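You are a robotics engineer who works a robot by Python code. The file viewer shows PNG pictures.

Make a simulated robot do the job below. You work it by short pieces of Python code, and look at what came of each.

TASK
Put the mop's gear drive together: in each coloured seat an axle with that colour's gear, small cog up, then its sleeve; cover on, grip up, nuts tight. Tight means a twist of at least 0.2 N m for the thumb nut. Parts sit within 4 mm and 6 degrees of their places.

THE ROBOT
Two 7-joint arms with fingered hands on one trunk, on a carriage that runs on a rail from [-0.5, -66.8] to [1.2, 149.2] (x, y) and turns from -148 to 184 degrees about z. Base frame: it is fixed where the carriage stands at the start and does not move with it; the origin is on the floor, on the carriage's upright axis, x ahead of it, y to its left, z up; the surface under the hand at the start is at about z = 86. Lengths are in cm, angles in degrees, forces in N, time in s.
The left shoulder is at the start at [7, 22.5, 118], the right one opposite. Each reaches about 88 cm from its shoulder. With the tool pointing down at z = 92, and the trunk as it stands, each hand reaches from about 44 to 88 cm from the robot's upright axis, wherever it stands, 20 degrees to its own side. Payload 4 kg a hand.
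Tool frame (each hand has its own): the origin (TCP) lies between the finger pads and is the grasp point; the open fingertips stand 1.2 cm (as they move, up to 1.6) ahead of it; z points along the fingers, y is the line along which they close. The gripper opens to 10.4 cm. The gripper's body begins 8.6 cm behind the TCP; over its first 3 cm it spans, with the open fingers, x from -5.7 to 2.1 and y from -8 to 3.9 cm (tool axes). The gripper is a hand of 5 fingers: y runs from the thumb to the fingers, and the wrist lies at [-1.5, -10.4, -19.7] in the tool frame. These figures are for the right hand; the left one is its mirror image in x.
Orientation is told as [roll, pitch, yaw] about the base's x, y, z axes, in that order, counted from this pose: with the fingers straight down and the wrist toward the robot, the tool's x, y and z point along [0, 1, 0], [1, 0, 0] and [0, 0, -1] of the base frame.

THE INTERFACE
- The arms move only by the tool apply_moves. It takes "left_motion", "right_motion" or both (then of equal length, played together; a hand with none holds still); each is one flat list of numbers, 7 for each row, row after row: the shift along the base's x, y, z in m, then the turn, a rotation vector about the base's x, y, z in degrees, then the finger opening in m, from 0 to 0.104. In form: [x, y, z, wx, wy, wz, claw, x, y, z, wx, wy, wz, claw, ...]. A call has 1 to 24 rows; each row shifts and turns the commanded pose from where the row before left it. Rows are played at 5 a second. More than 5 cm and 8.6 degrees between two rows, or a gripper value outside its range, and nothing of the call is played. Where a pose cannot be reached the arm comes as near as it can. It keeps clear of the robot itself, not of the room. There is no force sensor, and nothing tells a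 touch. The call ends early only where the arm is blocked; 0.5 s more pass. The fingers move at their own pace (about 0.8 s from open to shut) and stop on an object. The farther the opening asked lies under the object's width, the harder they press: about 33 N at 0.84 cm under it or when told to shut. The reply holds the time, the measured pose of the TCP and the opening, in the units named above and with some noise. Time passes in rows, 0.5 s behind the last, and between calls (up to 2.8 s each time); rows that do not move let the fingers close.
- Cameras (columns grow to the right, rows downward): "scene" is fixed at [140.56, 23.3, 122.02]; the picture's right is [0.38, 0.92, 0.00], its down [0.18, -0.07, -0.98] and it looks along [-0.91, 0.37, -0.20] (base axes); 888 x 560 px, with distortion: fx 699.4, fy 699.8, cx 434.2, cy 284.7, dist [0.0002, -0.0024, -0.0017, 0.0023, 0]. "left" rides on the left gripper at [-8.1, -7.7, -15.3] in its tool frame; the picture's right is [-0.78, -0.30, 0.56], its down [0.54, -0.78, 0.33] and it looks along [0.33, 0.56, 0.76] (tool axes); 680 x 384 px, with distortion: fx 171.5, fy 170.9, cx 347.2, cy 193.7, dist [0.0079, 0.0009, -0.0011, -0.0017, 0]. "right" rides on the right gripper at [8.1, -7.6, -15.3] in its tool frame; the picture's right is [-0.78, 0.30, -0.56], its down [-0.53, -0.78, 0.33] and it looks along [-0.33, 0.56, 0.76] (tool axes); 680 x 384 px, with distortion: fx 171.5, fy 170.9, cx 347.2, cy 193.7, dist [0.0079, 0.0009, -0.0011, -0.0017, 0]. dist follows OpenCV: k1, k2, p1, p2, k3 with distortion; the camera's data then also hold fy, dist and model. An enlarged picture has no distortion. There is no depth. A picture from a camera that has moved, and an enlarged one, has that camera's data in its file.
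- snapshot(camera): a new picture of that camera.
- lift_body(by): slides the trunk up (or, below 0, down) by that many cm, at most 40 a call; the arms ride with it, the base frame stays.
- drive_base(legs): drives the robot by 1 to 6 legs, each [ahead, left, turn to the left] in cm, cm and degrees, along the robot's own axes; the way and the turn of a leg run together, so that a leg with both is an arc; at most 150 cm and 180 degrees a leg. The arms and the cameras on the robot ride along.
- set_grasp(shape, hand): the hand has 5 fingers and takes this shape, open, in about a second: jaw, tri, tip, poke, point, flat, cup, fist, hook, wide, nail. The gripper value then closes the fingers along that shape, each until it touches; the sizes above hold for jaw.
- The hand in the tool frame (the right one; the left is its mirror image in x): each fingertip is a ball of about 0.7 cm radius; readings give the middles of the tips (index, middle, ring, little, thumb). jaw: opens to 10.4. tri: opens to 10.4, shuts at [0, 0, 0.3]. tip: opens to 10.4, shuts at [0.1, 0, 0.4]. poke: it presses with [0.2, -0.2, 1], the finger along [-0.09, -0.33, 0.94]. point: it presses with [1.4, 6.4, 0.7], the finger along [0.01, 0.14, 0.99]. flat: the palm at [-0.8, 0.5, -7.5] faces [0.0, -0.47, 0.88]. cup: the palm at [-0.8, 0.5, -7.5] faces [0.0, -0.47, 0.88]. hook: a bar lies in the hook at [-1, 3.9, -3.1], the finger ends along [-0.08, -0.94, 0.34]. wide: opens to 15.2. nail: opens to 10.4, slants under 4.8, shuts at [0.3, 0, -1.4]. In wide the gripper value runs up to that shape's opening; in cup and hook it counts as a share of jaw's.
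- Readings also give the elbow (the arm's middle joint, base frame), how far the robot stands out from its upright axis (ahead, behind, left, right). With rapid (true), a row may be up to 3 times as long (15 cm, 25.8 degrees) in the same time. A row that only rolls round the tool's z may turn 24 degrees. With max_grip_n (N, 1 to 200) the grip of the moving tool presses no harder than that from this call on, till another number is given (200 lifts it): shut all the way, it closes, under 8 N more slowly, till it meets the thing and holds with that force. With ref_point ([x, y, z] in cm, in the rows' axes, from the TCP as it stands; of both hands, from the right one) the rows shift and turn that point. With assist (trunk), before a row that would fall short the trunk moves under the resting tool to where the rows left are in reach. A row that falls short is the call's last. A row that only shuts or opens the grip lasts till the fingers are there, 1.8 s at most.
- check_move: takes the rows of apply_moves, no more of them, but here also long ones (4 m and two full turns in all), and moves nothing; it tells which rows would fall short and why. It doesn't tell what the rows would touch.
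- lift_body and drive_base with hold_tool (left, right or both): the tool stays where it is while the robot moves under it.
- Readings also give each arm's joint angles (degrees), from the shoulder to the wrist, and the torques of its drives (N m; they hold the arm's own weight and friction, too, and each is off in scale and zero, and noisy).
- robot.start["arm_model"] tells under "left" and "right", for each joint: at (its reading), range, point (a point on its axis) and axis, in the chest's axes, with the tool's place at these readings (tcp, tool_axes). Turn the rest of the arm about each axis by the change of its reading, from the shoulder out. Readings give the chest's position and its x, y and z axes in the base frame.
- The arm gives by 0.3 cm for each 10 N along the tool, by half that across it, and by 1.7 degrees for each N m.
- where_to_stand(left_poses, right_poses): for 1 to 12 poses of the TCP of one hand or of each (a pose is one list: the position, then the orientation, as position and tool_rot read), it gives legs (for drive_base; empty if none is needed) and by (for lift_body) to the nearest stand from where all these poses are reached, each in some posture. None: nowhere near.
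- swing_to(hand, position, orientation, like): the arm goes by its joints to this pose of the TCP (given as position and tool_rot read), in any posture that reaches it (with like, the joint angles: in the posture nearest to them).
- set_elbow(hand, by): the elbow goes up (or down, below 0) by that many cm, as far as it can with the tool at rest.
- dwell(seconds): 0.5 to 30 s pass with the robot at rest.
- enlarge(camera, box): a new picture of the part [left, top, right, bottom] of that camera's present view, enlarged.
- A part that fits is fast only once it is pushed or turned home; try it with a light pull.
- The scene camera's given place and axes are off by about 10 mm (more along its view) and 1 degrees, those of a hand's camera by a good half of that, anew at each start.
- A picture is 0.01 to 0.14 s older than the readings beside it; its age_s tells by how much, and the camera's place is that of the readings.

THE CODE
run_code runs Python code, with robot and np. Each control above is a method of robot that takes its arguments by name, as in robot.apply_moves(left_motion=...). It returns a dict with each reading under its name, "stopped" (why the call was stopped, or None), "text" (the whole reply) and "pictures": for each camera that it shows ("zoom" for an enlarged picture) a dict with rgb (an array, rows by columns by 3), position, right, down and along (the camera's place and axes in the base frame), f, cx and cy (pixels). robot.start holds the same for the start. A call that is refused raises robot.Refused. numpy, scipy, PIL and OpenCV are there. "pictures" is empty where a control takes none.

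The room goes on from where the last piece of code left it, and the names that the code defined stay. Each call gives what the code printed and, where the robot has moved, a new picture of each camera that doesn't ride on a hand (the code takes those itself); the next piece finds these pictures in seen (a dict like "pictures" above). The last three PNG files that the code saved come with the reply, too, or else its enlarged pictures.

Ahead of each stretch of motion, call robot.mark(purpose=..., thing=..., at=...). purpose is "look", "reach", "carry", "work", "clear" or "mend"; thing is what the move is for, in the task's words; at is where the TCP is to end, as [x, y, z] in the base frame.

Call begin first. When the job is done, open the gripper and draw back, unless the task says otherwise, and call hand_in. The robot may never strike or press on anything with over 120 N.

Request:
begin()

```text
The code runs in /workdir/runs/start0.
time_s: 0.0
left_position: [41.11, 45.25, 114.87]
left_tool_rot: [-0.1, 0.0, 0.0]
left_opening: 10.33
left_shape: jaw
left_fingertips: [[-0.58, 5.77, 0.21], [1.06, 5.93, 0.4], [2.83, 5.98, 0.05], [4.29, 5.72, -1.88], [0.02, -5.88, 0.17]]
left_joint angles: [-2.3, 80.8, 42.8, 117.3, 85.1, -96.0, 21.0]
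left_joint torques: [6.09, 14.9, 5.87, -0.85, -0.43, 0.81, -0.21]
left_elbow: [8.29, 56.45, 114.0]
right_position: [44.72, 6.44, 113.71]
right_tool_rot: [0.0, 0.0, 0.0]
right_opening: 10.36
right_shape: jaw
right_fingertips: [[0.59, 5.83, 0.34], [-1.08, 5.94, 0.36], [-2.71, 5.9, 0.0], [-4.31, 5.71, -1.9], [-0.03, -5.86, 0.17]]
right_joint angles: [108.4, 9.9, -79.5, 108.9, -105.3, 102.4, -84.3]
right_joint torques: [14.57, 2.58, 5.91, -2.6, -0.55, 0.03, -0.01]
right_elbow: [39.02, -26.51, 129.41]
trunk travel left (down, up): [-67.5, 26.5]
robot x, y, heading: [-0.59, -0.15, 0.1]
stands out: [52.3, 22.8, 171.3, 88.9]
chest position: [-0.09, -0.04, 117.99]
chest axes: [[1.0, 0.0, 0.0], [0.0, 1.0, 0.0], [0.0, 0.0, 1.0]]
at 0 s; pictures: scene
```

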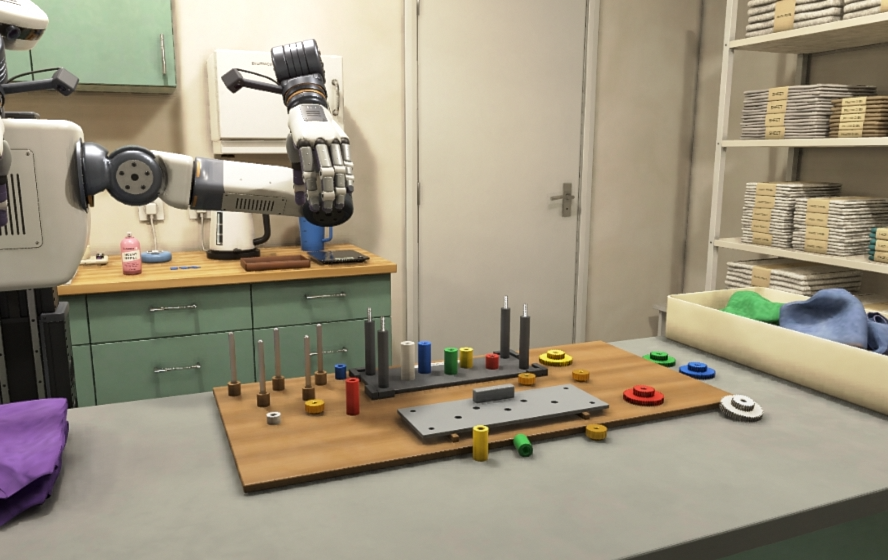

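```python
import numpy as np, cv2, json
from PIL import Image
print(robot.start.keys())
print(robot.start['arm_model'])
def save(p,name,scale=1):
    im=Image.fromarray(np.asarray(p['rgb']).astype(np.uint8))
    if scale!=1: im=im.resize((int(im.width*scale),int(im.height*scale)),Image.LANCZOS)
    im.save(name)
def info(p): return {k:(np.round(v,4).tolist() if k!='rgb' and not isinstance(v,str) else (np.shape(v) if k=='rgb' else v)) for k,v in p.items()}
L=robot.snapshot(camera='left'); R=robot.snapshot(camera='right')
print(L['text'])
L0=L['pictures']['left']; R0=R['pictures']['right']
print(info(L0)); print(info(R0))
save(L0,'L0.png',2); save(R0,'R0.png',2)
Z=robot.enlarge(camera='scene',box=[200,270,500,490])
print(info(Z['pictures']['zoom']))
save(Z['pictures']['zoom'],'Z0.png')
```

```text
dict_keys(['stopped', 'text', 'time_s', 'left_position', 'left_tool_rot', 'left_opening', 'left_shape', 'left_fingertips', 'left_joint angles', 'left_joint torques', 'left_elbow', 'right_position', 'right_tool_rot', 'right_opening', 'right_shape', 'right_fingertips', 'right_joint angles', 'right_joint torques', 'right_elbow', 'trunk travel left (down, up)', 'robot x, y, heading', 'stands out', 'chest position', 'chest axes', 'pictures', 'arm_model'])
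{'left': {'at': [-2.3, 80.78, 42.79, 117.33, 85.08, -96.02, 20.98], 'range': [[-66.0, 170.0], [-23.0, 147.0], [-147.0, 147.0], [2.0, 144.0], [-164.0, 164.0], [-115.0, 115.0], [-172.0, 172.0]], 'point': [[7.0, 15.5, 0.0], [7.0, 22.5, 0.0], [6.93, 32.57, -1.63], [8.3, 56.28, -4.16], [15.93, 54.48, 2.72], [30.69, 46.73, 16.7], [34.0, 46.73, 12.31]], 'axis': [[0.0, -1.0, 0.0], [0.9992, 0.0, -0.0401], [0.0064, -0.9871, 0.1602], [0.6497, -0.1176, -0.751], [-0.6782, 0.3564, -0.6426], [-0.2863, -0.9336, -0.2157], [-0.6019, 0.0, 0.7986]], 'slides': [False, False, False, False, False, False, False], 'tcp': [41.13, 45.23, -3.02], 'tool_axes': [[0.0003, 1.0, 0.0002], [1.0, -0.0003, 0.0001], [0.0001, 0.0002, -1.0]]}, 'right': {'at': [108.45, 9.92, -79.49, 108.92, -105.28, 102.37, -84.31], 'range': [[-66.0, 170.0], [-23.0, 147.0], [-147.0, 147.0], [2.0, 144.0], [-164.0, 164.0], [-115.0, 115.0], [-172.0, 172.0]], 'point': [[7.0, -15.5, 0.0], [7.0, -22.5, 0.0], [16.53, -24.26, 3.18], [38.97, -26.42, 11.05], [38.7, -16.16, 12.95], [34.23, 4.99, 15.41], [37.54, 4.99, 11.02]], 'axis': [[0.0, -1.0, 0.0], [0.3165, 0.0, -0.9486], [0.9344, -0.1723, 0.3117], [-0.341, -0.1796, 0.9228], [-0.2056, 0.9721, 0.1133], [-0.795, -0.0984, -0.5986], [0.6015, 0.0, -0.7989]], 'slides': [False, False, False, False, False, False, False], 'tcp': [44.66, 6.49, -4.31], 'tool_axes': [[0.0006, 1.0, 0.0004], [1.0, -0.0006, -0.0004], [-0.0004, 0.0004, -1.0]]}}
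taken
{'position': [33.46, 37.1, 130.3], 'right': [-0.2969, -0.7757, -0.5568], 'down': [-0.7761, 0.5357, -0.3326], 'along': [0.5562, 0.3335, -0.7611], 'f': 171.5, 'cx': 347.2, 'cy': 193.7, 'fy': 170.9, 'dist': [0.0079, 0.0009, -0.0011, -0.0017, 0.0], 'model': 'radial', 'age_s': 0.028, 'rgb': (384, 680, 3)}
{'position': [37.16, 14.6, 128.92], 'right': [0.2965, -0.7757, 0.557], 'down': [-0.7774, -0.5348, -0.331], 'along': [0.5547, -0.3349, -0.7616], 'f': 171.5, 'cx': 347.2, 'cy': 193.7, 'fy': 170.9, 'dist': [0.0079, 0.0009, -0.0011, -0.0017, 0.0], 'model': 'radial', 'age_s': 0.053, 'rgb': (384, 680, 3)}
{'position': [140.56, 23.3, 122.02], 'right': [0.381, 0.9246, 0.0], 'down': [0.1803, -0.0743, -0.9808], 'along': [-0.9068, 0.3737, -0.1951], 'f': 1781.7, 'cx': 659.6, 'cy': 37.3, 'age_s': 0.056, 'rgb': (562, 888, 3)}
at 0 s; pictures: L0.png, R0.png, Z0.png
```

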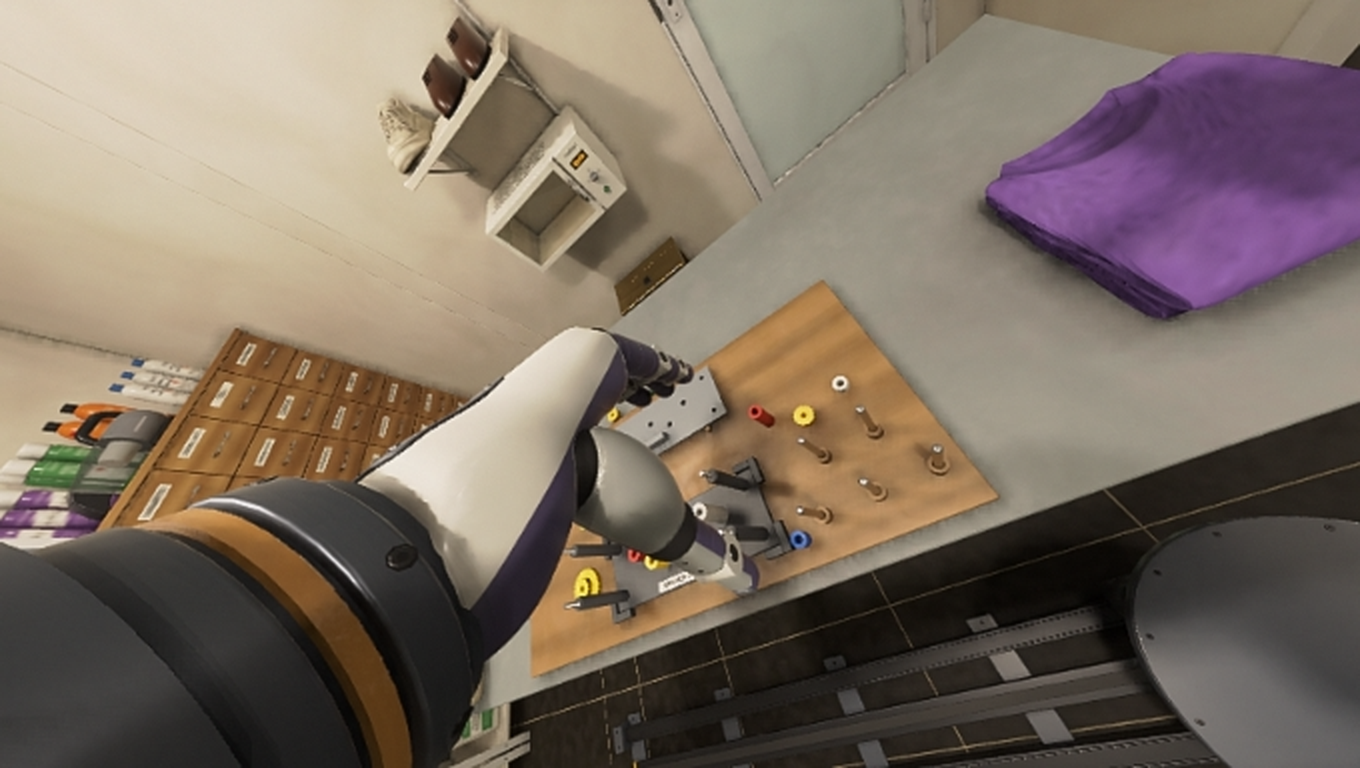

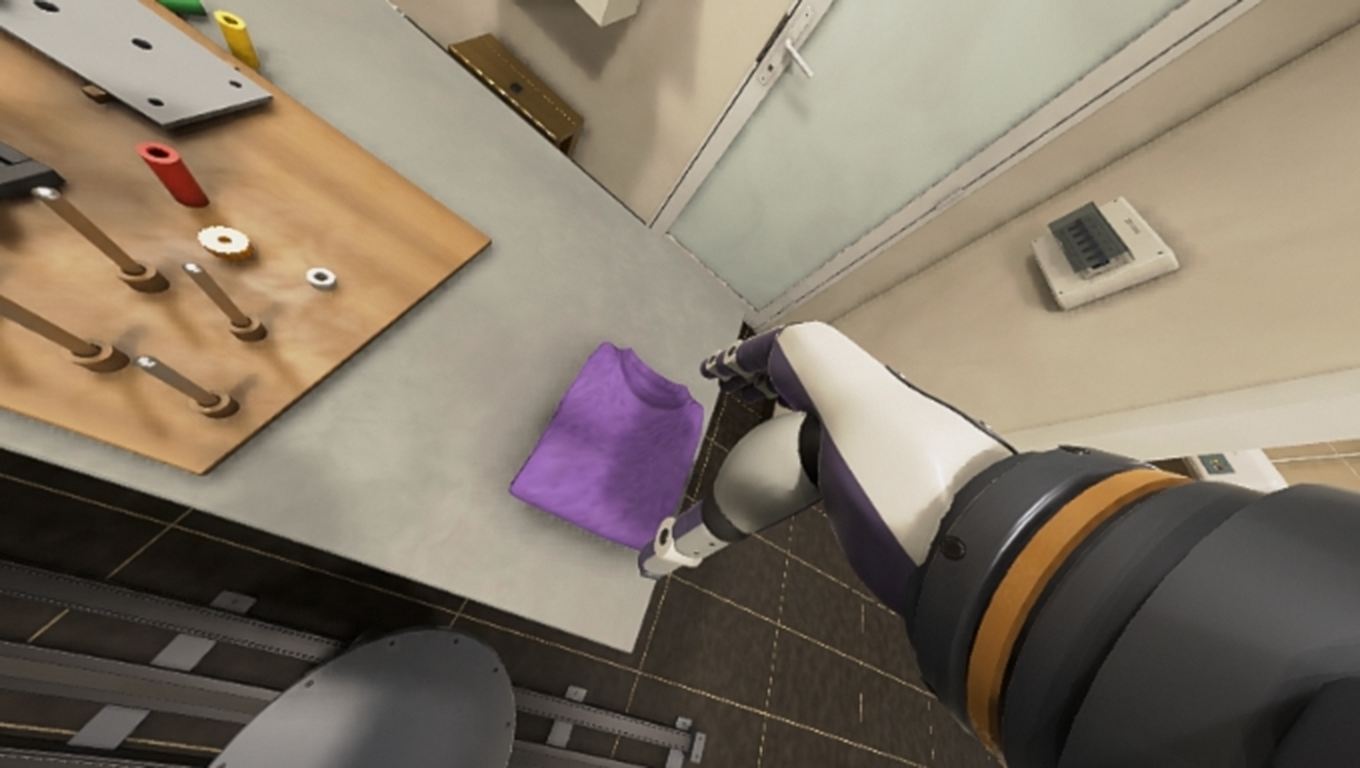

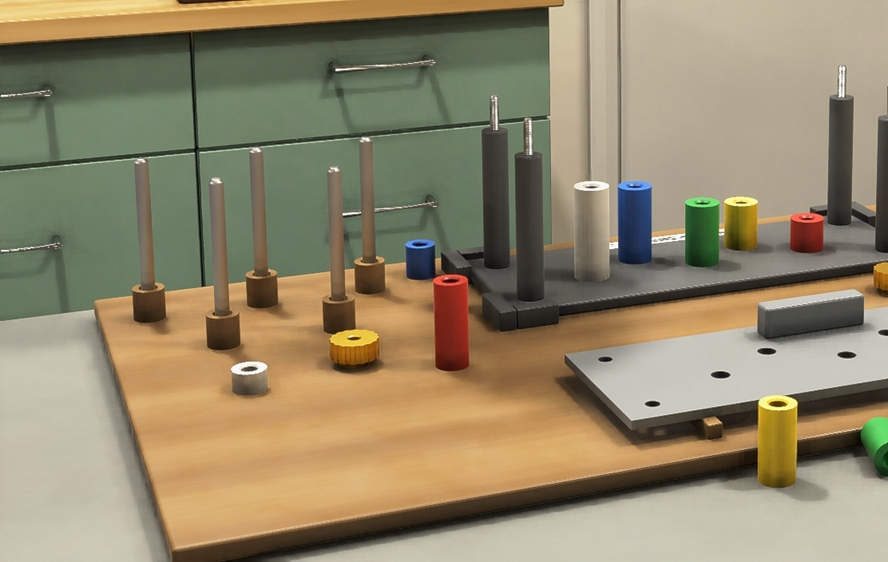

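```python
S0=robot.start['pictures']['scene']
print(info(S0))
def zoom(cam,box,name=None):
    z=robot.enlarge(camera=cam,box=box)['pictures']['zoom']
    if name: save(z,name)
    return z
ZA=zoom('scene',[340,285,560,425],'ZA.png')
ZB=zoom('scene',[570,325,780,455],'ZB.png')
ZC=zoom('scene',[390,340,630,480],'ZC.png')
```

```text
{'position': [140.56, 23.3, 122.02], 'right': [0.381, 0.9246, 0.0], 'down': [0.1803, -0.0743, -0.9808], 'along': [-0.9068, 0.3737, -0.1951], 'f': 699.4, 'cx': 434.2, 'cy': 284.7, 'fy': 699.8, 'dist': [0.0002, -0.0024, -0.0017, 0.0023, 0.0], 'model': 'radial', 'age_s': 0.056, 'rgb': (560, 888, 3)}
at 0 s; pictures: ZA.png, ZB.png, ZC.png
```

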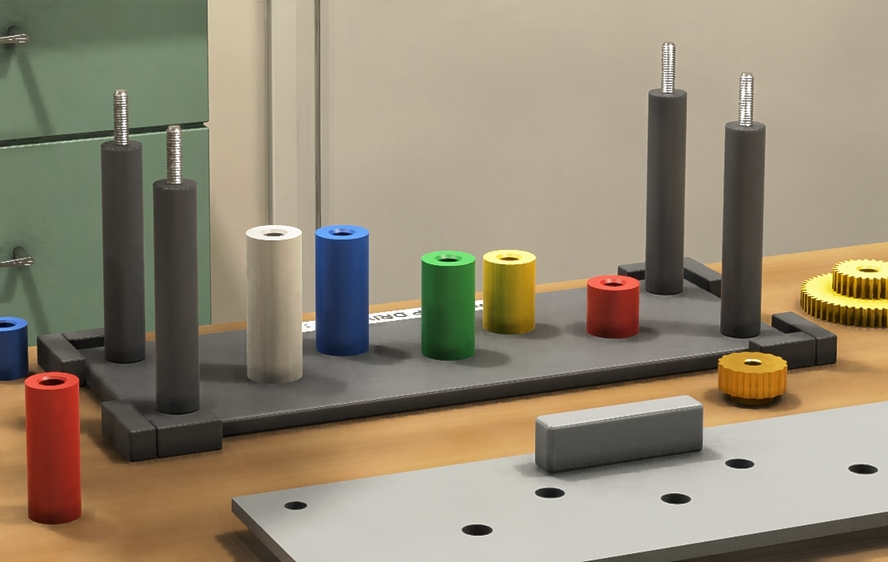

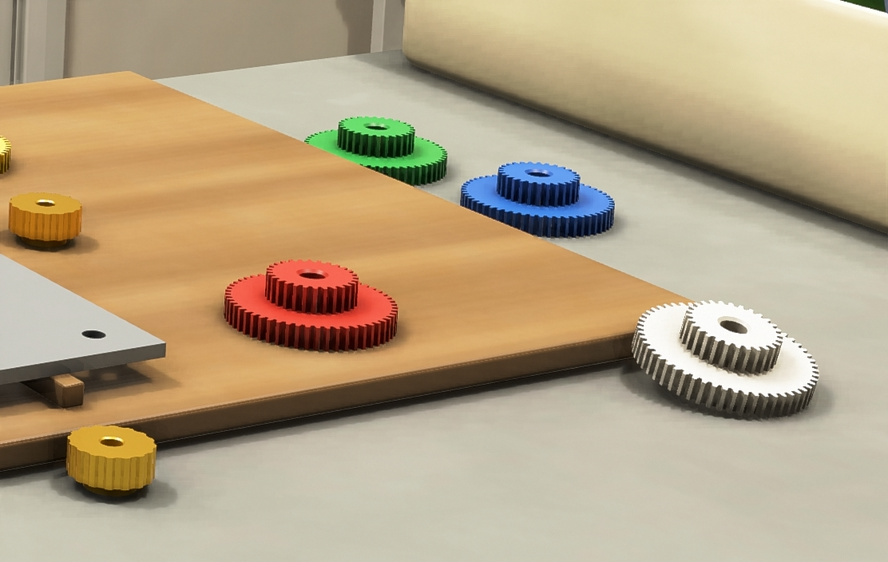

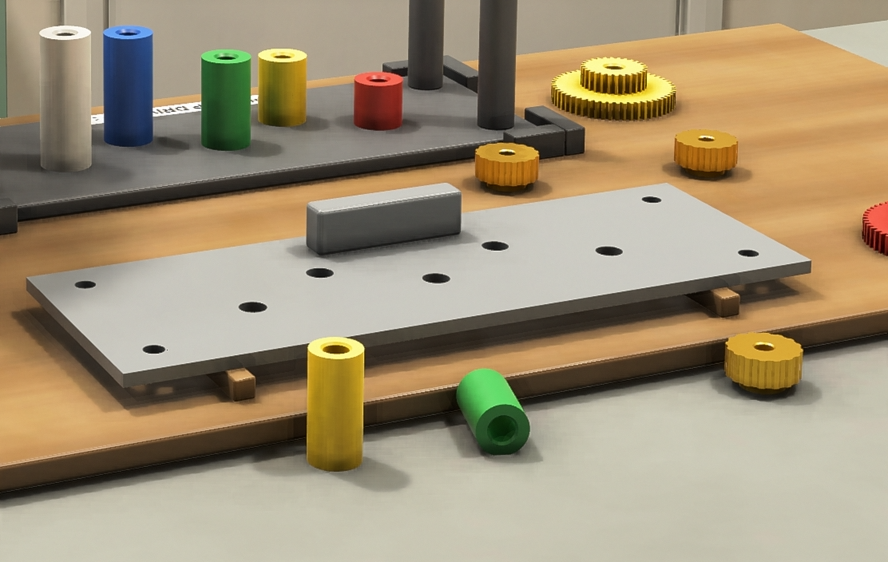

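```python
import time
t=time.time()
z1=zoom('left',[270,170,440,320],'z1.png'); print(info(z1)); print(time.time()-t)
z2=zoom('left',[370,130,510,290],'z2.png'); print(info(z2))
z3=zoom('right',[0,0,260,240],'z3.png'); print(info(z3))
```

```text
{'position': [33.46, 37.1, 130.3], 'right': [-0.2969, -0.7757, -0.5568], 'down': [-0.7761, 0.5357, -0.3326], 'along': [0.5562, 0.3335, -0.7611], 'f': 439.4, 'cx': 319.5, 'cy': 60.8, 'age_s': 0.028, 'rgb': (385, 680, 3)}
1.3029162883758545
{'position': [33.46, 37.1, 130.3], 'right': [-0.2969, -0.7757, -0.5568], 'down': [-0.7761, 0.5357, -0.3326], 'along': [0.5562, 0.3335, -0.7611], 'f': 411.4, 'cx': 117.8, 'cy': 153.1, 'age_s': 0.028, 'rgb': (385, 680, 3)}
{'position': [37.16, 14.6, 128.92], 'right': [0.2965, -0.7757, 0.557], 'down': [-0.7774, -0.5348, -0.331], 'along': [0.5547, -0.3349, -0.7616], 'f': 278.5, 'cx': 552.7, 'cy': 309.6, 'age_s': 0.053, 'rgb': (385, 680, 3)}
at 0 s; pictures: z1.png, z2.png, z3.png
```

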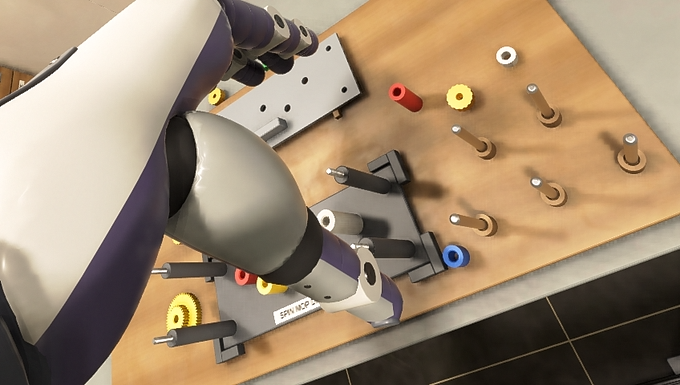

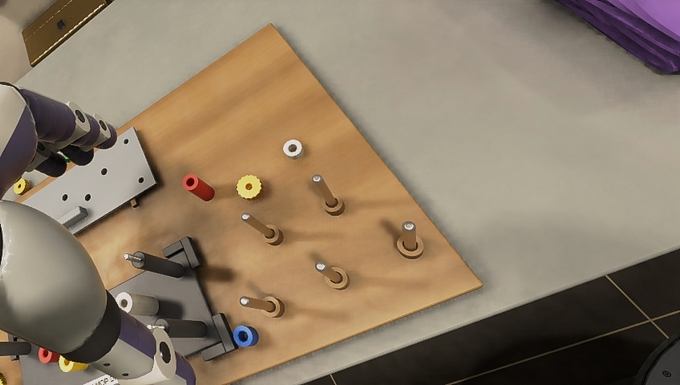

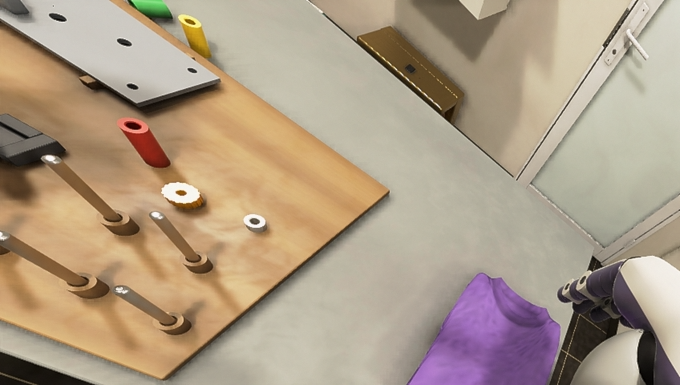

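```python
from scipy.spatial.transform import Rotation as Rot
from scipy.optimize import least_squares
np.set_printoptions(precision=3,suppress=True,linewidth=160)
Z0=Z['pictures']['zoom']
def camR(p):
    M=np.array([p['right'],p['down'],p['along']],float).T
    u,s,vt=np.linalg.svd(M); return u@vt
def ray0(p,uv):
    d=np.array([(uv[0]-p['cx'])/p['f'],(uv[1]-p['cy'])/p.get('fy',p['f']),1.])
    return d
obs0=[
 ('studNR',[(ZA,(121,92)),(z1,(354,246))]),
 ('studFR',[(ZA,(174,127)),(z1,(329,171))]),
 ('studNL',[(ZA,(668,44)),(z1,(156,340))]),
 ('studFL',[(ZA,(746,74)),(z1,(154,271))]),
 ('seatW',[(ZA,(274,233)),(z1,(326,221))]),
 ('seatR',[(ZA,(613,282)),(z1,(243,276))]),
 ('slR',[(Z0,(450,280)),(z1,(397,90)),(z3,(133,125))]),
 ('slW',[(Z0,(249,369)),(z1,(506,55)),(z3,(255,221))]),
 ('nut1',[(Z0,(354,338)),(z1,(460,96)),(z3,(181,193))]),
 ('slB',[(Z0,(420,245)),(z1,(456,256))]),
 ('ax1',[(Z0,(141,160)),(z1,(630,139)),(z3,(120,290))]),
 ('ax2',[(Z0,(217,180)),(z1,(532,88)),(z3,(155,215))]),
 ('ax3',[(Z0,(256,149)),(z1,(535,182)),(z3,(3,236))]),
 ('ax4',[(Z0,(334,168)),(z1,(457,129)),(z3,(47,160))]),
 ('ax5',[(Z0,(366,139)),(z1,(455,219))]),
 ('cvNR',[(ZC,(85,285)),(z2,(141,180)),(z3,(133,86))]),
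 ('cvFR',[(ZC,(153,349)),(z2,(127,142)),(z3,(192,70))]),
 ('cvW',[(ZC,(253,307)),(z2,(104,171)),(z3,(124,42))]),
 ('cvB',[(ZC,(320,273)),(z2,(88,197)),(z3,(54,17))]),
 ('bdNR',[(Z0,(95,301)),(z2,(482,286)),(z3,(164,378))]),
 ('bdFR',[(Z0,(173,551)),(z2,(272,24)),(z3,(389,190))]),
 ('gY',[(ZC,(613,67)),(z1,(177,315))]),
]
def tri(rs):
    A=np.zeros((3,3));b=np.zeros(3)
    for o,d in rs:
        d=d/np.linalg.norm(d); M=np.eye(3)-np.outer(d,d); A+=M; b+=M@o
    P=np.linalg.solve(A,b)
    return P,[np.linalg.norm(np.cross(P-o,d/np.linalg.norm(d))) for o,d in rs]
P0={}
for n,l in obs0:
    P,e=tri([(np.array(p['position']),camR(p)@ray0(p,uv)) for p,uv in l]); P0[n]=P
    print(n,P,np.round(e,2))
def onz(p,uv,z):
    o=np.array(p['position']); d=camR(p)@ray0(p,uv); return o+d*(z-o[2])/d[2]
```

```text
studNR [40.49  54.01  97.776] [0.22 0.22]
studFR [46.857 53.995 97.841] [0.18 0.18]
studNL [40.72  77.402 97.892] [0.29 0.29]
studFL [47.008 77.341 97.78 ] [0.08 0.08]
seatW [44.709 58.619 92.828] [0.22 0.22]
seatR [44.677 73.014 89.277] [0.26 0.26]
slR [53.851 47.206 91.19 ] [0.11 0.36 0.36]
slW [52.85  36.755 87.446] [0.11 0.41 0.4 ]
nut1 [51.383 42.554 87.784] [0.11 0.39 0.38]
slB [38.07  49.785 88.221] [0.16 0.16]
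ax1 [39.818 33.462 95.63 ] [0.21 0.46 0.43]
ax2 [45.864 36.635 95.678] [0.12 0.41 0.4 ]
ax3 [39.956 39.871 95.625] [0.24 0.55 0.51]
ax4 [45.831 43.013 95.696] [0.13 0.38 0.37]
ax5 [39.526 46.356 95.629] [0.2 0.2]
cvNR [59.359 53.805 87.759] [0.12 0.44 0.45]
cvFR [65.653 53.727 87.736] [0.18 0.42 0.46]
cvW [63.631 58.349 87.796] [0.13 0.36 0.41]
cvB [61.471 61.989 87.781] [0.09 0.3  0.31]
bdNR [35.318 30.922 86.141] [0.31 0.57 0.52]
bdFR [68.961 30.598 86.236] [0.18 0.36 0.4 ]
gY [44.376 85.085 88.403] [0.35 0.35]
at 0 s; pictures: none, as the robot has not moved
```

```python
AM=robot.start['arm_model']
R0T=np.array([[0,1,0],[1,0,0],[0,0,-1]],float).T   # columns: tool axes at zero orientation
def toolR(rpy): return Rot.from_euler('xyz',rpy,degrees=True).as_matrix()@R0T
def rpyof(Rm): return Rot.from_matrix(Rm@R0T.T).as_euler('xyz',degrees=True)
def rodr(a,t):
    K=np.array([[0,-a[2],a[1]],[a[2],0,-a[0]],[-a[1],a[0],0]]); return np.eye(3)+np.sin(t)*K+(1-np.cos(t))*K@K
AMn={h:dict(at=np.array(AM[h]['at']),pt=np.array(AM[h]['point']),ax=np.array([np.array(a)/np.linalg.norm(a) for a in AM[h]['axis']]),tcp=np.array(AM[h]['tcp']),R=np.array(AM[h]['tool_axes']).T,rg=np.array(AM[h]['range'])) for h in AM}
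def fk(h,q,full=False):
    m=AMn[h]; Rm=np.eye(3); t=np.zeros(3); pts=[];axs=[]
    for i in range(7):
        pts.append(Rm@m['pt'][i]+t); axs.append(Rm@m['ax'][i])
        Ri=rodr(m['ax'][i],np.radians(q[i]-m['at'][i])); ti=m['pt'][i]-Ri@m['pt'][i]
        t=Rm@ti+t; Rm=Rm@Ri
    p=Rm@m['tcp']+t; RR=Rm@m['R']
    return (p,RR,np.array(pts),np.array(axs)) if full else (p,RR)
for h in ('left','right'):
    p,RR,pts,axs=fk(h,np.zeros(7),True); print(h,p,'\n',RR.T,'\n',pts,'\n',axs)
def ik(h,p,Rm,q0,it=60,center=0.15):
    m=AMn[h]; q=np.array(q0,float); mid=m['rg'].mean(1); hw=(m['rg'][:,1]-m['rg'][:,0])/2
    for k in range(it):
        pp,RR,pts,axs=fk(h,q,True)
        e=np.r_[p-pp,20*Rot.from_matrix(Rm@RR.T).as_rotvec()]
        J=np.vstack([np.cross(axs,pp-pts).T,20*axs.T])
        Ji=J.T@np.linalg.inv(J@J.T+0.5*np.eye(6))
        u=(q-mid)/hw; g=-center*u**5 if k<it-8 else 0*u
        dq=Ji@e+(np.eye(7)-np.linalg.pinv(J)@J)@g
        n=np.abs(dq).max()
        if n>0.3: dq*=0.3/n
        q=np.clip(q+np.degrees(dq),m['rg'][:,0],m['rg'][:,1])
    pp,RR=fk(h,q); err=np.linalg.norm(np.r_[p-pp,20*Rot.from_matrix(Rm@RR.T).as_rotvec()])
    return q,err,np.min(np.minimum(q-m['rg'][:,0],m['rg'][:,1]-q))
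for n,pz,uv,z in [('gR',ZB,(311,274),88),('gG',ZB,(376,126),87),('gB',ZB,(538,173),87),('gW',ZB,(733,326),87.3),('nut2',ZC,(507,152),87.8),('nut3',ZC,(706,139),87.8),('nut4',ZC,(764,347),86.8),('slY',ZC,(335,348),89.3),('slG',ZC,(503,427),86),('grip',ZC,(385,195),89.3),('seatB',ZA,(342,232),92),('seatG',ZA,(448,258),91.1),('seatY',ZA,(509,257),90.2)]:
    P0[n]=onz(pz,uv,z); print(n,P0[n])
```

```text
left [  3.469  21.004 -88.027] 
 [[-0.     1.     0.   ]
 [ 0.799  0.    -0.602]
 [-0.602 -0.    -0.799]] 
 [[  7.     15.5     0.   ]
 [  7.     22.5     0.   ]
 [  6.996  22.503 -10.201]
 [  9.     22.501 -34.001]
 [  7.005  22.498 -44.239]
 [  7.002  22.504 -65.996]
 [  7.003  22.504 -71.494]] 
 [[ 0. -1.  0.]
 [ 1.  0.  0.]
 [-0.  0.  1.]
 [-0. -1.  0.]
 [-0. -0.  1.]
 [-0. -1.  0.]
 [ 0. -0.  1.]]
right [  3.471 -21.015 -88.022] 
 [[-0.     1.    -0.   ]
 [ 0.799  0.    -0.602]
 [-0.602 -0.    -0.799]] 
 [[  7.    -15.5     0.   ]
 [  7.    -22.5     0.   ]
 [  7.001 -22.503 -10.2  ]
 [  9.002 -22.503 -33.993]
 [  7.    -22.507 -44.238]
 [  7.006 -22.511 -65.994]
 [  7.006 -22.508 -71.492]] 
 [[ 0. -1.  0.]
 [-1.  0. -0.]
 [-0. -0. -1.]
 [ 0. -1.  0.]
 [ 0. -0. -1.]
 [ 0. -1.  0.]
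 [-0. -0. -1.]]
gR [63.987 87.144 88.   ]
gG [ 48.44  102.918  87.   ]
gB [ 55.794 104.512  87.   ]
gW [71.729 97.96  87.3  ]
nut2 [52.059 74.983 87.8  ]
nut3 [53.746 83.492 87.8  ]
nut4 [71.035 74.235 86.8  ]
slY [70.827 57.926 89.3  ]
slG [71.737 63.62  86.   ]
grip [58.565 66.007 89.3  ]
seatB [43.212 61.776 92.   ]
seatG [45.222 65.375 91.1  ]
seatY [43.243 68.897 90.2  ]
at 0 s; pictures: none, as the robot has not moved
```

```python
from PIL import ImageDraw
NAT={'scene':dict(f=699.4,fy=699.8,cx=434.2,cy=284.7,W=888,H=560),'left':dict(f=171.5,fy=170.9,cx=347.2,cy=193.7,W=680,H=384),'right':dict(f=171.5,fy=170.9,cx=347.2,cy=193.7,W=680,H=384)}
Za=zoom('scene',[620,340,768,433]); Zb=zoom('scene',[440,380,588,473]); Zc=zoom('scene',[220,320,368,413])
save(Za,'a.png'); save(Zb,'b.png'); save(Zc,'c.png')
print(info(Za))
```

```text
{'position': [140.56, 23.3, 122.02], 'right': [0.381, 0.9246, 0.0], 'down': [0.1803, -0.0743, -0.9808], 'along': [-0.9068, 0.3737, -0.1951], 'f': 4213.0, 'cx': -1117.6, 'cy': -332.3, 'age_s': 0.056, 'rgb': (562, 888, 3)}
at 0 s; pictures: a.png, b.png, c.png
```

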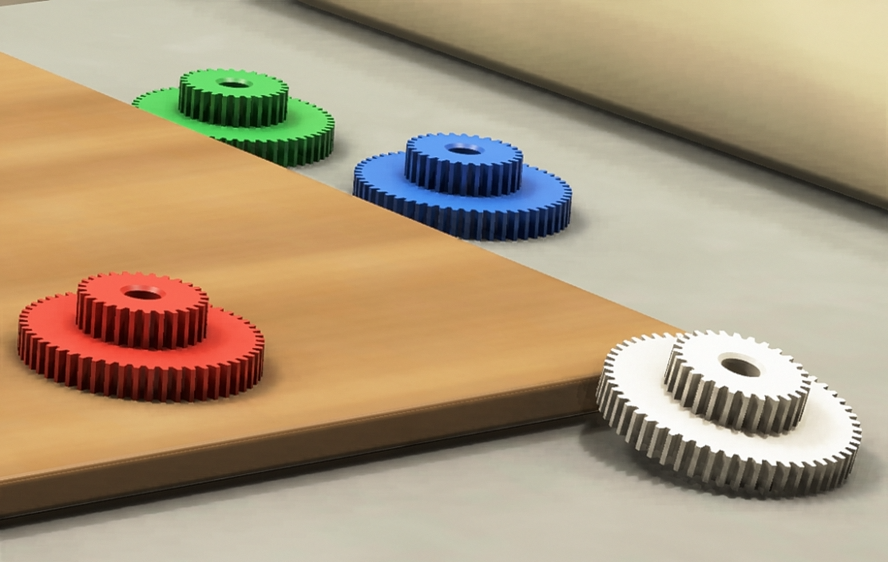

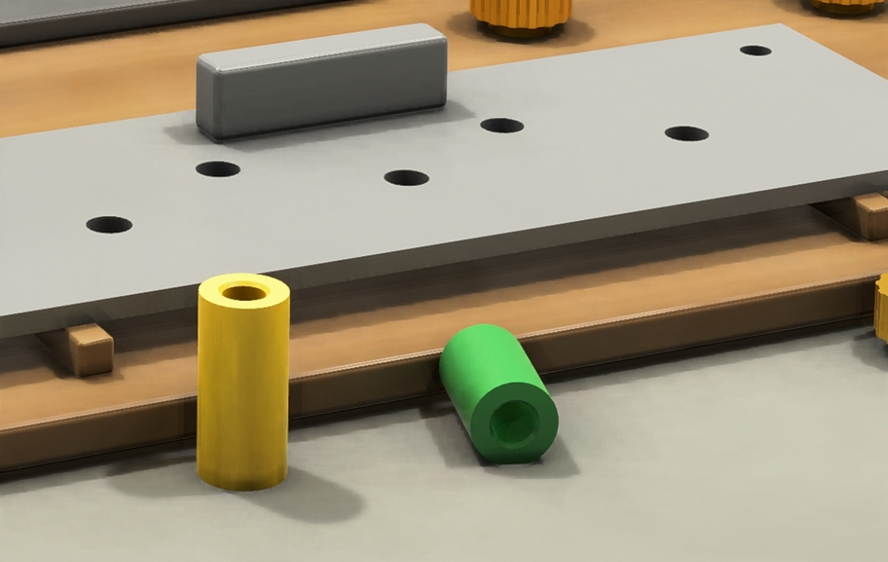

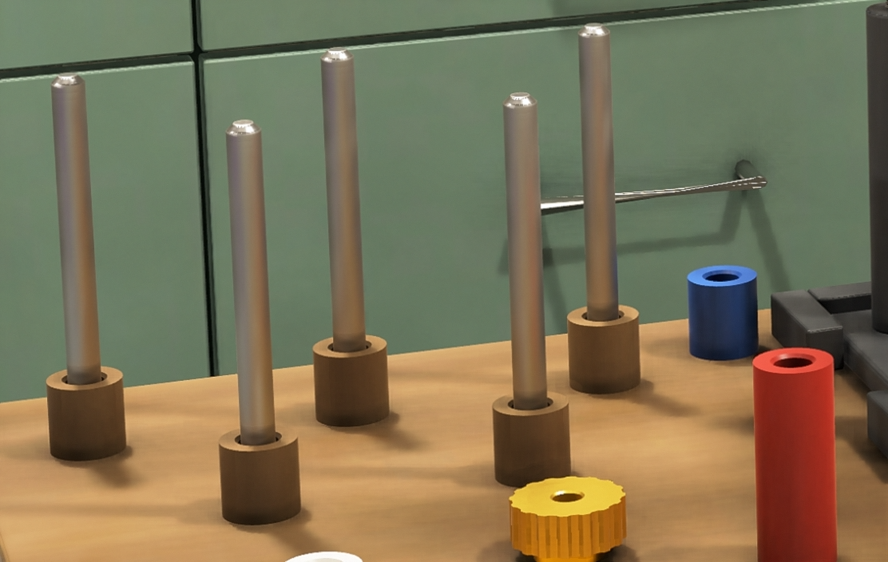

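```python
def yawrange(h,P,chest,q0,y0=0,heading=0,pitch=0):
    Rc=Rot.from_euler('z',heading,degrees=True).as_matrix()
    p=Rc.T@(np.array(P,float)-chest); out=[]
    q,e,m=ik(h,p,Rc.T@toolR([0,pitch,y0]),q0,120)
    if e>0.1 or m<1: return None
    for s in(-1,1):
        qq=q.copy(); y=y0
        while abs(y)<200:
            q2,e,m=ik(h,p,Rc.T@toolR([0,pitch,y+s*15]),qq,25)
            if e>0.1 or m<2: break
            qq=q2;y+=s*15
        out.append(y)
    return out,np.round(q).astype(int).tolist()
qL=AMn['left']['at']; qR=AMn['right']['at']
for lift in (0,12,24):
    ch=np.array([0.5,64,118+lift]); print('lift',lift)
    for h,P in [('right',(40,33.5,95)),('right',(44.7,73,95)),('right',(44.7,73,105)),('right',(40.5,54,98)),('right',(38,50,87)),('right',(71,60,87)),('left',(44.7,58.6,94)),('left',(44.7,73,91)),('left',(40.7,77.4,98)),('left',(48,103,87)),('left',(72,98,87))]:
        print('  ',h,P,yawrange(h,P,ch,qL if h=='left' else qR,y0=30 if h=='right' else -30))
```

```text
lift 0
   right (40, 33.5, 95) ([15, 30], [52, 96, -61, 136, -104, 45, -164])
   right (44.7, 73, 95) ([-210, 75], [99, 13, -104, 116, -126, 68, -96])
   right (44.7, 73, 105) ([-105, 75], [111, 14, -97, 115, -109, 69, -102])
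   right (40.5, 54, 98) ([30, 60], [91, 53, -92, 142, -123, 71, -115])
   right (38, 50, 87) ([30, 60], [58, 62, -85, 143, -148, 65, -122])
   right (71, 60, 87) ([-60, 30], [86, 19, -104, 66, -103, 40, -154])
   left (44.7, 58.6, 94) None
   left (44.7, 73, 91) ([-45, -30], [-62, 145, 43, 132, 39, -43, 92])
   left (40.7, 77.4, 98) ([-135, -30], [-44, 133, 38, 143, 54, -41, 79])
   left (48, 103, 87) ([-195, 75], [-3, 71, -3, 110, 77, -55, -13])
   left (72, 98, 87) None
lift 12
   right (40, 33.5, 95) ([-210, 30], [45, 88, -77, 129, -130, 32, -152])
   right (44.7, 73, 95) ([-210, 75], [81, 12, -109, 110, -144, 66, -95])
   right (44.7, 73, 105) ([-210, 75], [96, 13, -105, 116, -129, 68, -95])
   right (40.5, 54, 98) ([-210, 60], [65, 52, -91, 136, -149, 67, -117])
   right (38, 50, 87) None
   right (71, 60, 87) ([-45, 30], [75, 13, -108, 52, -104, 29, -158])
   left (44.7, 58.6, 94) None
   left (44.7, 73, 91) ([-210, 75], [28, 41, -56, 122, 25, -69, 36])
   left (40.7, 77.4, 98) ([-210, 15], [34, 54, -56, 137, 34, -72, 42])
   left (48, 103, 87) ([-180, 210], [-4, 55, -7, 99, 68, -52, -24])
   left (72, 98, 87) None
lift 24
   right (40, 33.5, 95) ([30, 45], [22, 75, -67, 114, -150, 24, -145])
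   right (44.7, 73, 95) ([-90, 75], [66, 11, -112, 97, -159, 59, -95])
   right (44.7, 73, 105) ([-210, 75], [79, 12, -110, 108, -147, 65, -95])
   right (40.5, 54, 98) None
   right (38, 50, 87) None
   right (71, 60, 87) None
   left (44.7, 58.6, 94) None
   left (44.7, 73, 91) ([-210, 105], [12, 32, -50, 105, 15, -54, 25])
   left (40.7, 77.4, 98) ([-210, 90], [8, 44, -44, 123, 20, -61, 27])
   left (48, 103, 87) ([-165, 195], [-1, 41, -9, 80, 66, -45, -42])
   left (72, 98, 87) None
at 0 s; pictures: none, as the robot has not moved
```

```python
Z0c={h:fk(h,np.zeros(7),True) for h in ('left','right')}
def ikall(h,p,Rm,sw=np.arange(-180,180,6.)):
    p0,Rt0,pts,ax=Z0c[h]; rg=AMn[h]['rg']; sg=1 if h=='left' else -1
    S=np.array([7,22.5*sg,0.]); W0=np.array([7,22.5*sg,-66.]); E0=np.array([9,22.5*sg,-34.])
    Rh=Rm@Rt0.T; W=p+Rh@(W0-p0); d=np.linalg.norm(W-S)
    a=E0-S; b=W0-E0; la,lb=np.linalg.norm(a),np.linalg.norm(b)
    c=(d*d-la*la-lb*lb)/(2*la*lb)
    if abs(c)>1: return []
    q4=np.arccos(c)+np.arctan2(2,34)+np.arctan2(2,32)
    R4=rodr(np.array([0,-1.,0]),q4); w=a+R4@b; n=(W-S)/d
    def frame(n,e):
        e=e-n*(e@n); e/=np.linalg.norm(e); return np.array([n,e,np.cross(n,e)]).T
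    F0=frame(w/np.linalg.norm(w),a); F1=frame(n,np.array([0,0,-1.]))
    Rs=np.array([rodr(n,np.radians(-s*sg))@F1@F0.T for s in sw])
    e=Rot.from_matrix(Rs).as_euler('YXZ',degrees=True)
    Rw=np.array([(r@R4).T@Rh for r in Rs]); ew=Rot.from_matrix(Rw).as_euler('ZYZ',degrees=True)
    out=[]; wr=lambda x:(x+180)%360-180
    for i,s in enumerate(sw):
        for sh in (0,1):
            A=e[i] if sh==0 else np.array([e[i,0]+180,180-e[i,1],e[i,2]+180])
            for fl in (0,1):
                B=ew[i] if fl==0 else np.array([ew[i,0]+180,-ew[i,1],ew[i,2]+180])
                q=wr(np.array([-A[0],sg*A[1],sg*A[2],np.degrees(q4),sg*B[0],-B[1],sg*B[2]]))
                m=np.min(np.minimum(q-rg[:,0],rg[:,1]-q))
                if m>0: out.append((m,s,fl,q,S+Rs[i]@a))
    return out
for h in('left','right'):
    o=ikall(h,AMn[h]['tcp'],AMn[h]['R']); 
    b=min(o,key=lambda t:np.abs(t[3]-AMn[h]['at']).sum()); print(h,b, fk(h,b[3])[0])
def table(h,P,ch,heading=0,fl=0,yaws=range(-150,151,30),swr=(0,110)):
    Rc=Rot.from_euler('z',heading,degrees=True).as_matrix(); s=''
    for y in yaws:
        o=[t for t in ikall(h,Rc.T@(np.array(P,float)-ch),Rc.T@toolR([0,0,y])) if t[2]==fl and swr[0]<=t[1]<=swr[1]]
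        if o: b=max(o,key=lambda t:t[0]); s+=' %3d/%3d'%(b[0],b[1])
        else: s+='    -   '
    return s
import warnings; warnings.filterwarnings('ignore')
TG=[('right',(40,33.5,95)),('right',(44.7,73,95)),('right',(44.7,73,105)),('right',(44.7,58.6,95)),('right',(40.5,54,98)),('right',(38,50,87)),('right',(71,60,87)),('left',(44.7,58.6,94)),('left',(44.7,73,91)),('left',(40.7,77.4,98)),('left',(48,103,87)),('left',(72,98,87))]
for lift in (0,12,24):
    ch=np.array([0.5,64,118+lift]); print('lift',lift,' '*22,list(range(-150,151,30)))
    for h,P in TG: print('  %-6s%-20s'%(h,P),table(h,P,ch))
```

```text
left (np.float64(16.493374154817147), np.float64(-54.0), 0, array([  6.211,  78.932,  36.   , 117.338,  83.666, -98.507,  20.73 ]), array([ 9.19 , 56.093, -5.167])) [41.13  45.231 -3.028]
right (np.float64(12.125177579838464), np.float64(-96.0), 1, array([ 107.928,    9.81 ,  -79.014,  108.916, -105.688,  102.875,  -84.441]), array([ 39.077, -26.358,  10.779])) [44.661  6.505 -4.32 ]
lift 0                        [-150, -120, -90, -60, -30, 0, 30, 60, 90, 120, 150]
  right (40, 33.5, 95)           -       -       -      0/ 24    -       -       -       -       -       -       -   
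  right (44.7, 73, 95)           -       -       -       -       -       -      4/  0   5/  0   0/  0    -       -   
  right (44.7, 73, 105)          -       -       -       -       -       -       -       -       -       -       -   
  right (44.7, 58.6, 95)         -       -       -       -       -      1/ 12    -       -       -       -       -   
  right (40.5, 54, 98)           -       -       -       -       -       -       -       -       -       -       -   
  right (38, 50, 87)             -       -       -      0/ 24   4/ 12    -      1/  0   0/  0    -       -       -   
  right (71, 60, 87)             -       -       -      0/  0   5/  0  10/  0  14/  0  16/  0    -       -       -   
  left  (44.7, 58.6, 94)         -       -       -      4/  0   5/  0   1/  0    -       -       -       -       -   
  left  (44.7, 73, 91)           -       -       -       -      5/  0   7/ 12   3/ 12    -       -       -       -   
  left  (40.7, 77.4, 98)         -       -       -       -       -       -       -       -       -       -       -   
  left  (48, 103, 87)          11/108   0/ 96   3/102  14/108   9/108  13/  0  17/ 12  15/ 12   9/ 18   4/ 30   1/ 48
  left  (72, 98, 87)             -       -       -     24/  0  32/  0  32/  0  28/  0  25/  0  20/ 12    -       -   
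lift 12                        [-150, -120, -90, -60, -30, 0, 30, 60, 90, 120, 150]
  right (40, 33.5, 95)           -       -      5/ 18  11/  6   6/  0   7/  0   8/  0   2/108    -      0/108    -   
  right (44.7, 73, 95)           -       -       -       -      3/  0   9/  0  12/  0  13/  0  11/  0   3/  0    -   
  right (44.7, 73, 105)          -       -       -       -       -      1/  0   5/  0   7/  0   2/  0    -       -   
  right (44.7, 58.6, 95)         -       -       -      0/ 12  10/  6  19/  0  19/  0  15/  0   3/  0    -       -   
  right (40.5, 54, 98)           -       -       -      0/ 18   9/ 12   6/  0   7/  0   6/  0    -       -       -   
  right (38, 50, 87)             -       -      2/ 24  12/ 18  17/  0  13/  0  15/  0  21/  0   4/  0    -       -   
  right (71, 60, 87)             -       -       -       -      6/  0  11/  0  14/  0  16/  0    -       -       -   
  left  (44.7, 58.6, 94)         -      0/  0  13/  0  16/  0  16/  0  13/  0   6/  0    -       -       -       -   
  left  (44.7, 73, 91)           -       -      5/  0  19/  0  21/  0  21/  0  16/  6   6/ 12    -       -       -   
  left  (40.7, 77.4, 98)         -       -       -      3/  0   6/  0   5/  0   9/ 12   2/ 18    -       -       -   
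  left  (48, 103, 87)          15/102    -      7/ 90  18/108  21/  0  25/  0  23/  0  24/  0  16/  6  10/ 24   6/ 42
  left  (72, 98, 87)             -       -       -       -     36/  0  31/  0  28/  0  25/  0    -       -       -   
lift 24                        [-150, -120, -90, -60, -30, 0, 30, 60, 90, 120, 150]
  right (40, 33.5, 95)           -      5/ 24  13/ 12  23/  0  19/  0  16/  0  18/  0  11/  0   0/ 84   5/108    -   
  right (44.7, 73, 95)           -       -       -      0/  0   8/  0  14/  0  17/  0  17/  0  14/  0  10/  0   4/  0
  right (44.7, 73, 105)          -       -       -       -      4/  0  10/  0  14/  0  14/  0  12/  0   5/  0    -   
  right (44.7, 58.6, 95)         -       -      1/ 18  11/  6  21/  0  24/  0  24/  0  22/  0  19/  0   4/  0    -   
  right (40.5, 54, 98)           -       -      1/ 24  10/ 12  22/  6  20/  0  21/  0  23/  0  10/  0    -       -   
  right (38, 50, 87)             -      3/ 24  11/ 18  23/  6  31/  0  29/  0  24/  0  22/  0  21/  0   7/  0    -   
  right (71, 60, 87)             -       -       -       -       -      9/  0    -       -       -       -       -   
  left  (44.7, 58.6, 94)        4/  0  13/  0  16/  0  19/  0  20/  0  18/  0  12/  0   5/  0    -       -       -   
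  left  (44.7, 73, 91)           -      7/  0  21/  0  23/  0  24/  0  26/  0  24/  0  15/  6   5/ 12    -       -   
  left  (40.7, 77.4, 98)         -       -      7/  0  22/  0  20/  0  19/  0  23/  0  13/ 12   2/ 24    -       -   
  left  (48, 103, 87)           1/ 96   8/ 48  17/ 78  24/  0  28/  0  23/  0  22/  0  23/  0  24/  0  19/ 12  15/ 36
  left  (72, 98, 87)             -       -       -       -       -     15/  0  20/  0    -       -       -       -
at 0 s; pictures: none, as the robot has not moved
```

```python
for lift in (8,16,22):
  for fl in (0,1):
    ch=np.array([0.5,64,118+lift]); print('lift',lift,'flip',fl,' '*16,list(range(-150,151,30)))
    for h,P in TG:
        if fl==1 and h=='left': continue
        print('  %-6s%-20s'%(h,P),table(h,P,ch,fl=fl,swr=(-120,10)))
```

```text
lift 8 flip 0                  [-150, -120, -90, -60, -30, 0, 30, 60, 90, 120, 150]
  right (40, 33.5, 95)         15/-114    -      6/-102   7/-114   2/-120   4/-120  11/-120  21/-120  32/-102  39/-102  28/-108
  right (44.7, 73, 95)          9/-102   5/-108    -      9/-108  15/-102  25/-96  31/-108  34/-102  43/-84  37/-84  28/-84
  right (44.7, 73, 105)         8/-114   5/-120    -      9/-120  16/-114  26/-108  27/-120  30/-114  40/-102  38/-90  29/-90
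  right (44.7, 58.6, 95)       24/-120  11/-108    -     10/-108  23/-114  16/-120  16/-114  22/-108  33/-102  45/-96  37/-96
  right (40.5, 54, 98)         24/-120  15/-114    -      5/-102  10/-120   4/-120   4/-120  11/-114  21/-108  32/-102  37/-96
  right (38, 50, 87)           27/-108  18/-108   3/-120   5/-96  12/-114   8/-114   9/-114  16/-108  25/-108  35/-102  42/-96
  right (71, 60, 87)             -       -       -      7/-84  26/-84  35/-84  39/-84  34/-90    -       -       -   
  left  (44.7, 58.6, 94)       33/-84  43/-84  40/-96  31/-102  27/-108  30/-102  20/-108  11/-108    -      9/-108  14/-108
  left  (44.7, 73, 91)         39/-102  46/-90  35/-102  24/-108  17/-108  16/-114  22/-108  11/-102    -     10/-102  23/-114
  left  (40.7, 77.4, 98)       37/-102  32/-102  22/-108  11/-114   3/-120   2/-120   7/-120   7/-108    -     13/-114  22/-120
  left  (48, 103, 87)          25/-114  35/-108  44/-96  52/-96  40/-108  31/-108  27/-108  31/-102  23/-108   9/-96    -   
  left  (72, 98, 87)             -       -       -       -     45/-102  59/-90  58/-90  44/-102  14/-120    -       -   
lift 8 flip 1                  [-150, -120, -90, -60, -30, 0, 30, 60, 90, 120, 150]
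  right (40, 33.5, 95)         19/-114  17/-114  16/-114   7/-114   2/-120   4/-120  11/-120  21/-120  32/-102  39/-102  28/-108
  right (44.7, 73, 95)          9/-102   5/-108   5/-108   9/-108  15/-102  25/-96  28/-114  34/-102  22/-24  37/-84  28/-84
  right (44.7, 73, 105)         8/-114   5/-120   5/-120   9/-120  16/-114  26/-108  27/-120  30/-114  12/-120  38/-90  29/-90
  right (44.7, 58.6, 95)       24/-120  19/-120  19/-120  23/-120  23/-114  16/-120  16/-114  22/-108  27/-42  45/-96  40/-102
  right (40.5, 54, 98)         24/-120  21/-120  19/-120  20/-120  10/-120   4/-120   4/-120  11/-114  21/-108  32/-102  39/-102
  right (38, 50, 87)           27/-108  22/-114  19/-114  16/-114  12/-114   0/-120   6/-54  16/-108  25/-108  35/-102  42/-96
  right (71, 60, 87)             -       -       -      7/-84  26/-90  34/-102  19/-120  34/-90    -       -       -   
lift 16 flip 0                  [-150, -120, -90, -60, -30, 0, 30, 60, 90, 120, 150]
  right (40, 33.5, 95)         15/-108   1/-120   8/-96  15/-108  11/-114  12/-114  19/-108  28/-108  38/-108  46/-102  35/-108
  right (44.7, 73, 95)          7/-84   4/-90    -      9/-96  16/-96  26/-90  37/-78  40/-90  42/-78  35/-78  25/-78
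  right (44.7, 73, 105)         9/-102   5/-108    -      9/-108  15/-108  25/-102  29/-114  33/-108  42/-90  37/-84  28/-84
  right (44.7, 58.6, 95)       24/-114   9/-102    -     11/-102  24/-108  23/-102  23/-102  29/-102  39/-96  51/-84  41/-96
  right (40.5, 54, 98)         25/-114  16/-108    -      6/-96  16/-114  10/-114  11/-114  17/-108  27/-102  37/-96  41/-96
  right (38, 50, 87)           27/-102  15/-114   3/-120  12/  6  23/-12  20/-102  21/-108  27/-108  36/-102  45/-96  44/-96
  right (71, 60, 87)             -       -       -       -     19/-78  30/-84  33/-84   7/-114    -       -       -   
  left  (44.7, 58.6, 94)       31/-78  40/-78  47/-78  38/-90  34/-90  30/-96  20/-102  12/-102    -      6/-96  13/-96
  left  (44.7, 73, 91)         41/-96  53/-90  43/-96  33/-102  26/-102  25/-102  24/-102  13/-96    -      7/-102  23/-108
  left  (40.7, 77.4, 98)       39/-96  37/-102  27/-102  17/-108  10/-114   8/-114  13/-114   7/-102    -     14/-108  25/-114
  left  (48, 103, 87)          24/-108  37/-108  46/-90  62/-84  50/-114  41/-114  38/-108  38/-108  25/-102  12/-90    -   
  left  (72, 98, 87)             -       -       -       -     25/-108  45/-102  47/-96  32/-114    -       -       -   
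lift 16 flip 1                  [-150, -120, -90, -60, -30, 0, 30, 60, 90, 120, 150]
  right (40, 33.5, 95)         23/-114  20/-114  17/-114  15/-108   3/-120   6/-60  19/-108  28/-108  38/-108  46/-102  35/-108
  right (44.7, 73, 95)          7/-84   4/-90   5/-96   9/-96  16/-96  23/-102  17/-120  27/-90  28/-30  35/-78  25/-78
  right (44.7, 73, 105)         9/-102   5/-108   6/-108   9/-108  15/-108  25/-102  29/-114  33/-108  20/-24  37/-84  28/-84
  right (44.7, 58.6, 95)       25/-114  21/-114  20/-114  22/-114  24/-108  14/-114   8/-84  26/-102  35/-42  51/-84  41/-96
  right (40.5, 54, 98)         25/-114  22/-114  20/-114  20/-114  16/-114  10/-114   9/-72  17/-108  27/-66  37/-96  41/-96
  right (38, 50, 87)           27/-102  23/-108  20/-108  17/-102  18/  6    -      1/-18  27/-30  36/-102  45/-96  44/-96
  right (71, 60, 87)             -       -       -       -     19/-84  29/-96   8/-114   7/-120    -       -       -   
lift 22 flip 0                  [-150, -120, -90, -60, -30, 0, 30, 60, 90, 120, 150]
  right (40, 33.5, 95)         13/-108   1/-120  10/  6  23/-108  19/-114  20/-114  26/-114  36/-114  45/-108  48/-102  38/-108
  right (44.7, 73, 95)          2/-72    -      4/-78   9/-84  17/-84  28/-72  37/-66  41/-72  40/-72  33/-78  22/-78
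  right (44.7, 73, 105)         8/-96   4/-96    -      9/-102  15/-102  25/-96  33/-96  37/-96  42/-78  36/-84  27/-78
  right (44.7, 58.6, 95)       22/-108   6/-102   1/-78  13/-96  24/-102  31/-90  31/-96  36/-96  46/-90  54/-84  43/-96
  right (40.5, 54, 98)         27/-108  14/-102   0/-120   7/-96  21/  6  17/-102  18/-108  24/-108  33/-102  44/-96  43/-96
  right (38, 50, 87)           26/-96  12/-114   4/  6  21/  6  33/-12  30/-90  31/-102  37/-102  45/-96  54/-90  44/-96
  right (71, 60, 87)             -       -       -       -       -     21/-78  19/-120    -       -       -       -   
  left  (44.7, 58.6, 94)       28/-78  38/-78  45/-78  45/-84  41/-78  32/-84  20/-90  13/-90   2/-78   1/-96  10/-78
  left  (44.7, 73, 91)         43/-96  54/-84  51/-90  41/-96  35/-96  34/-90  27/ -6  15/-90   3/-78   3/-108  20/-96
  left  (40.7, 77.4, 98)       42/-96  44/-96  34/-102  24/-108  17/-108  16/-108  20/-102  10/-96    -     13/-102  26/-108
  left  (48, 103, 87)          18/-84  37/-108  48/-90  62/-78  59/-108  50/-114  47/-108  42/-102  28/-96  16/-84   5/-60
  left  (72, 98, 87)             -       -       -       -       -     27/-120  30/-114    -       -       -       -   
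lift 22 flip 1                  [-150, -120, -90, -60, -30, 0, 30, 60, 90, 120, 150]
  right (40, 33.5, 95)         25/-114  22/-114  20/-108  18/  6    -      2/-42  26/-30  36/-114  45/-108  48/-102  38/-108
  right (44.7, 73, 95)          2/-72   1/-66   4/-78   9/-84  17/-84  18/-108  11/-120  22/-84  31/-36  33/-78  22/-78
  right (44.7, 73, 105)         8/-96   4/-96   5/-102   9/-102  15/-102  24/-96  22/-114  32/-96  26/-24  36/-84  27/-78
  right (44.7, 58.6, 95)       25/-108  22/-114  20/-108  22/-108  21/-102   9/-120   1/-78  22/-102  41/-42  54/-84  43/-96
  right (40.5, 54, 98)         27/-108  22/-114  20/-114  19/-108  20/  6   4/-120   1/-60  22/-24  33/-66  44/-96  43/-96
  right (38, 50, 87)           30/-102  25/-102  22/-102  21/  6  18/  6    -      1/ -6  28/-36  45/-96  54/-90  44/-96
  right (71, 60, 87)             -       -       -       -       -     21/-84  15/-18    -       -       -       -
at 0 s; pictures: none, as the robot has not moved
```

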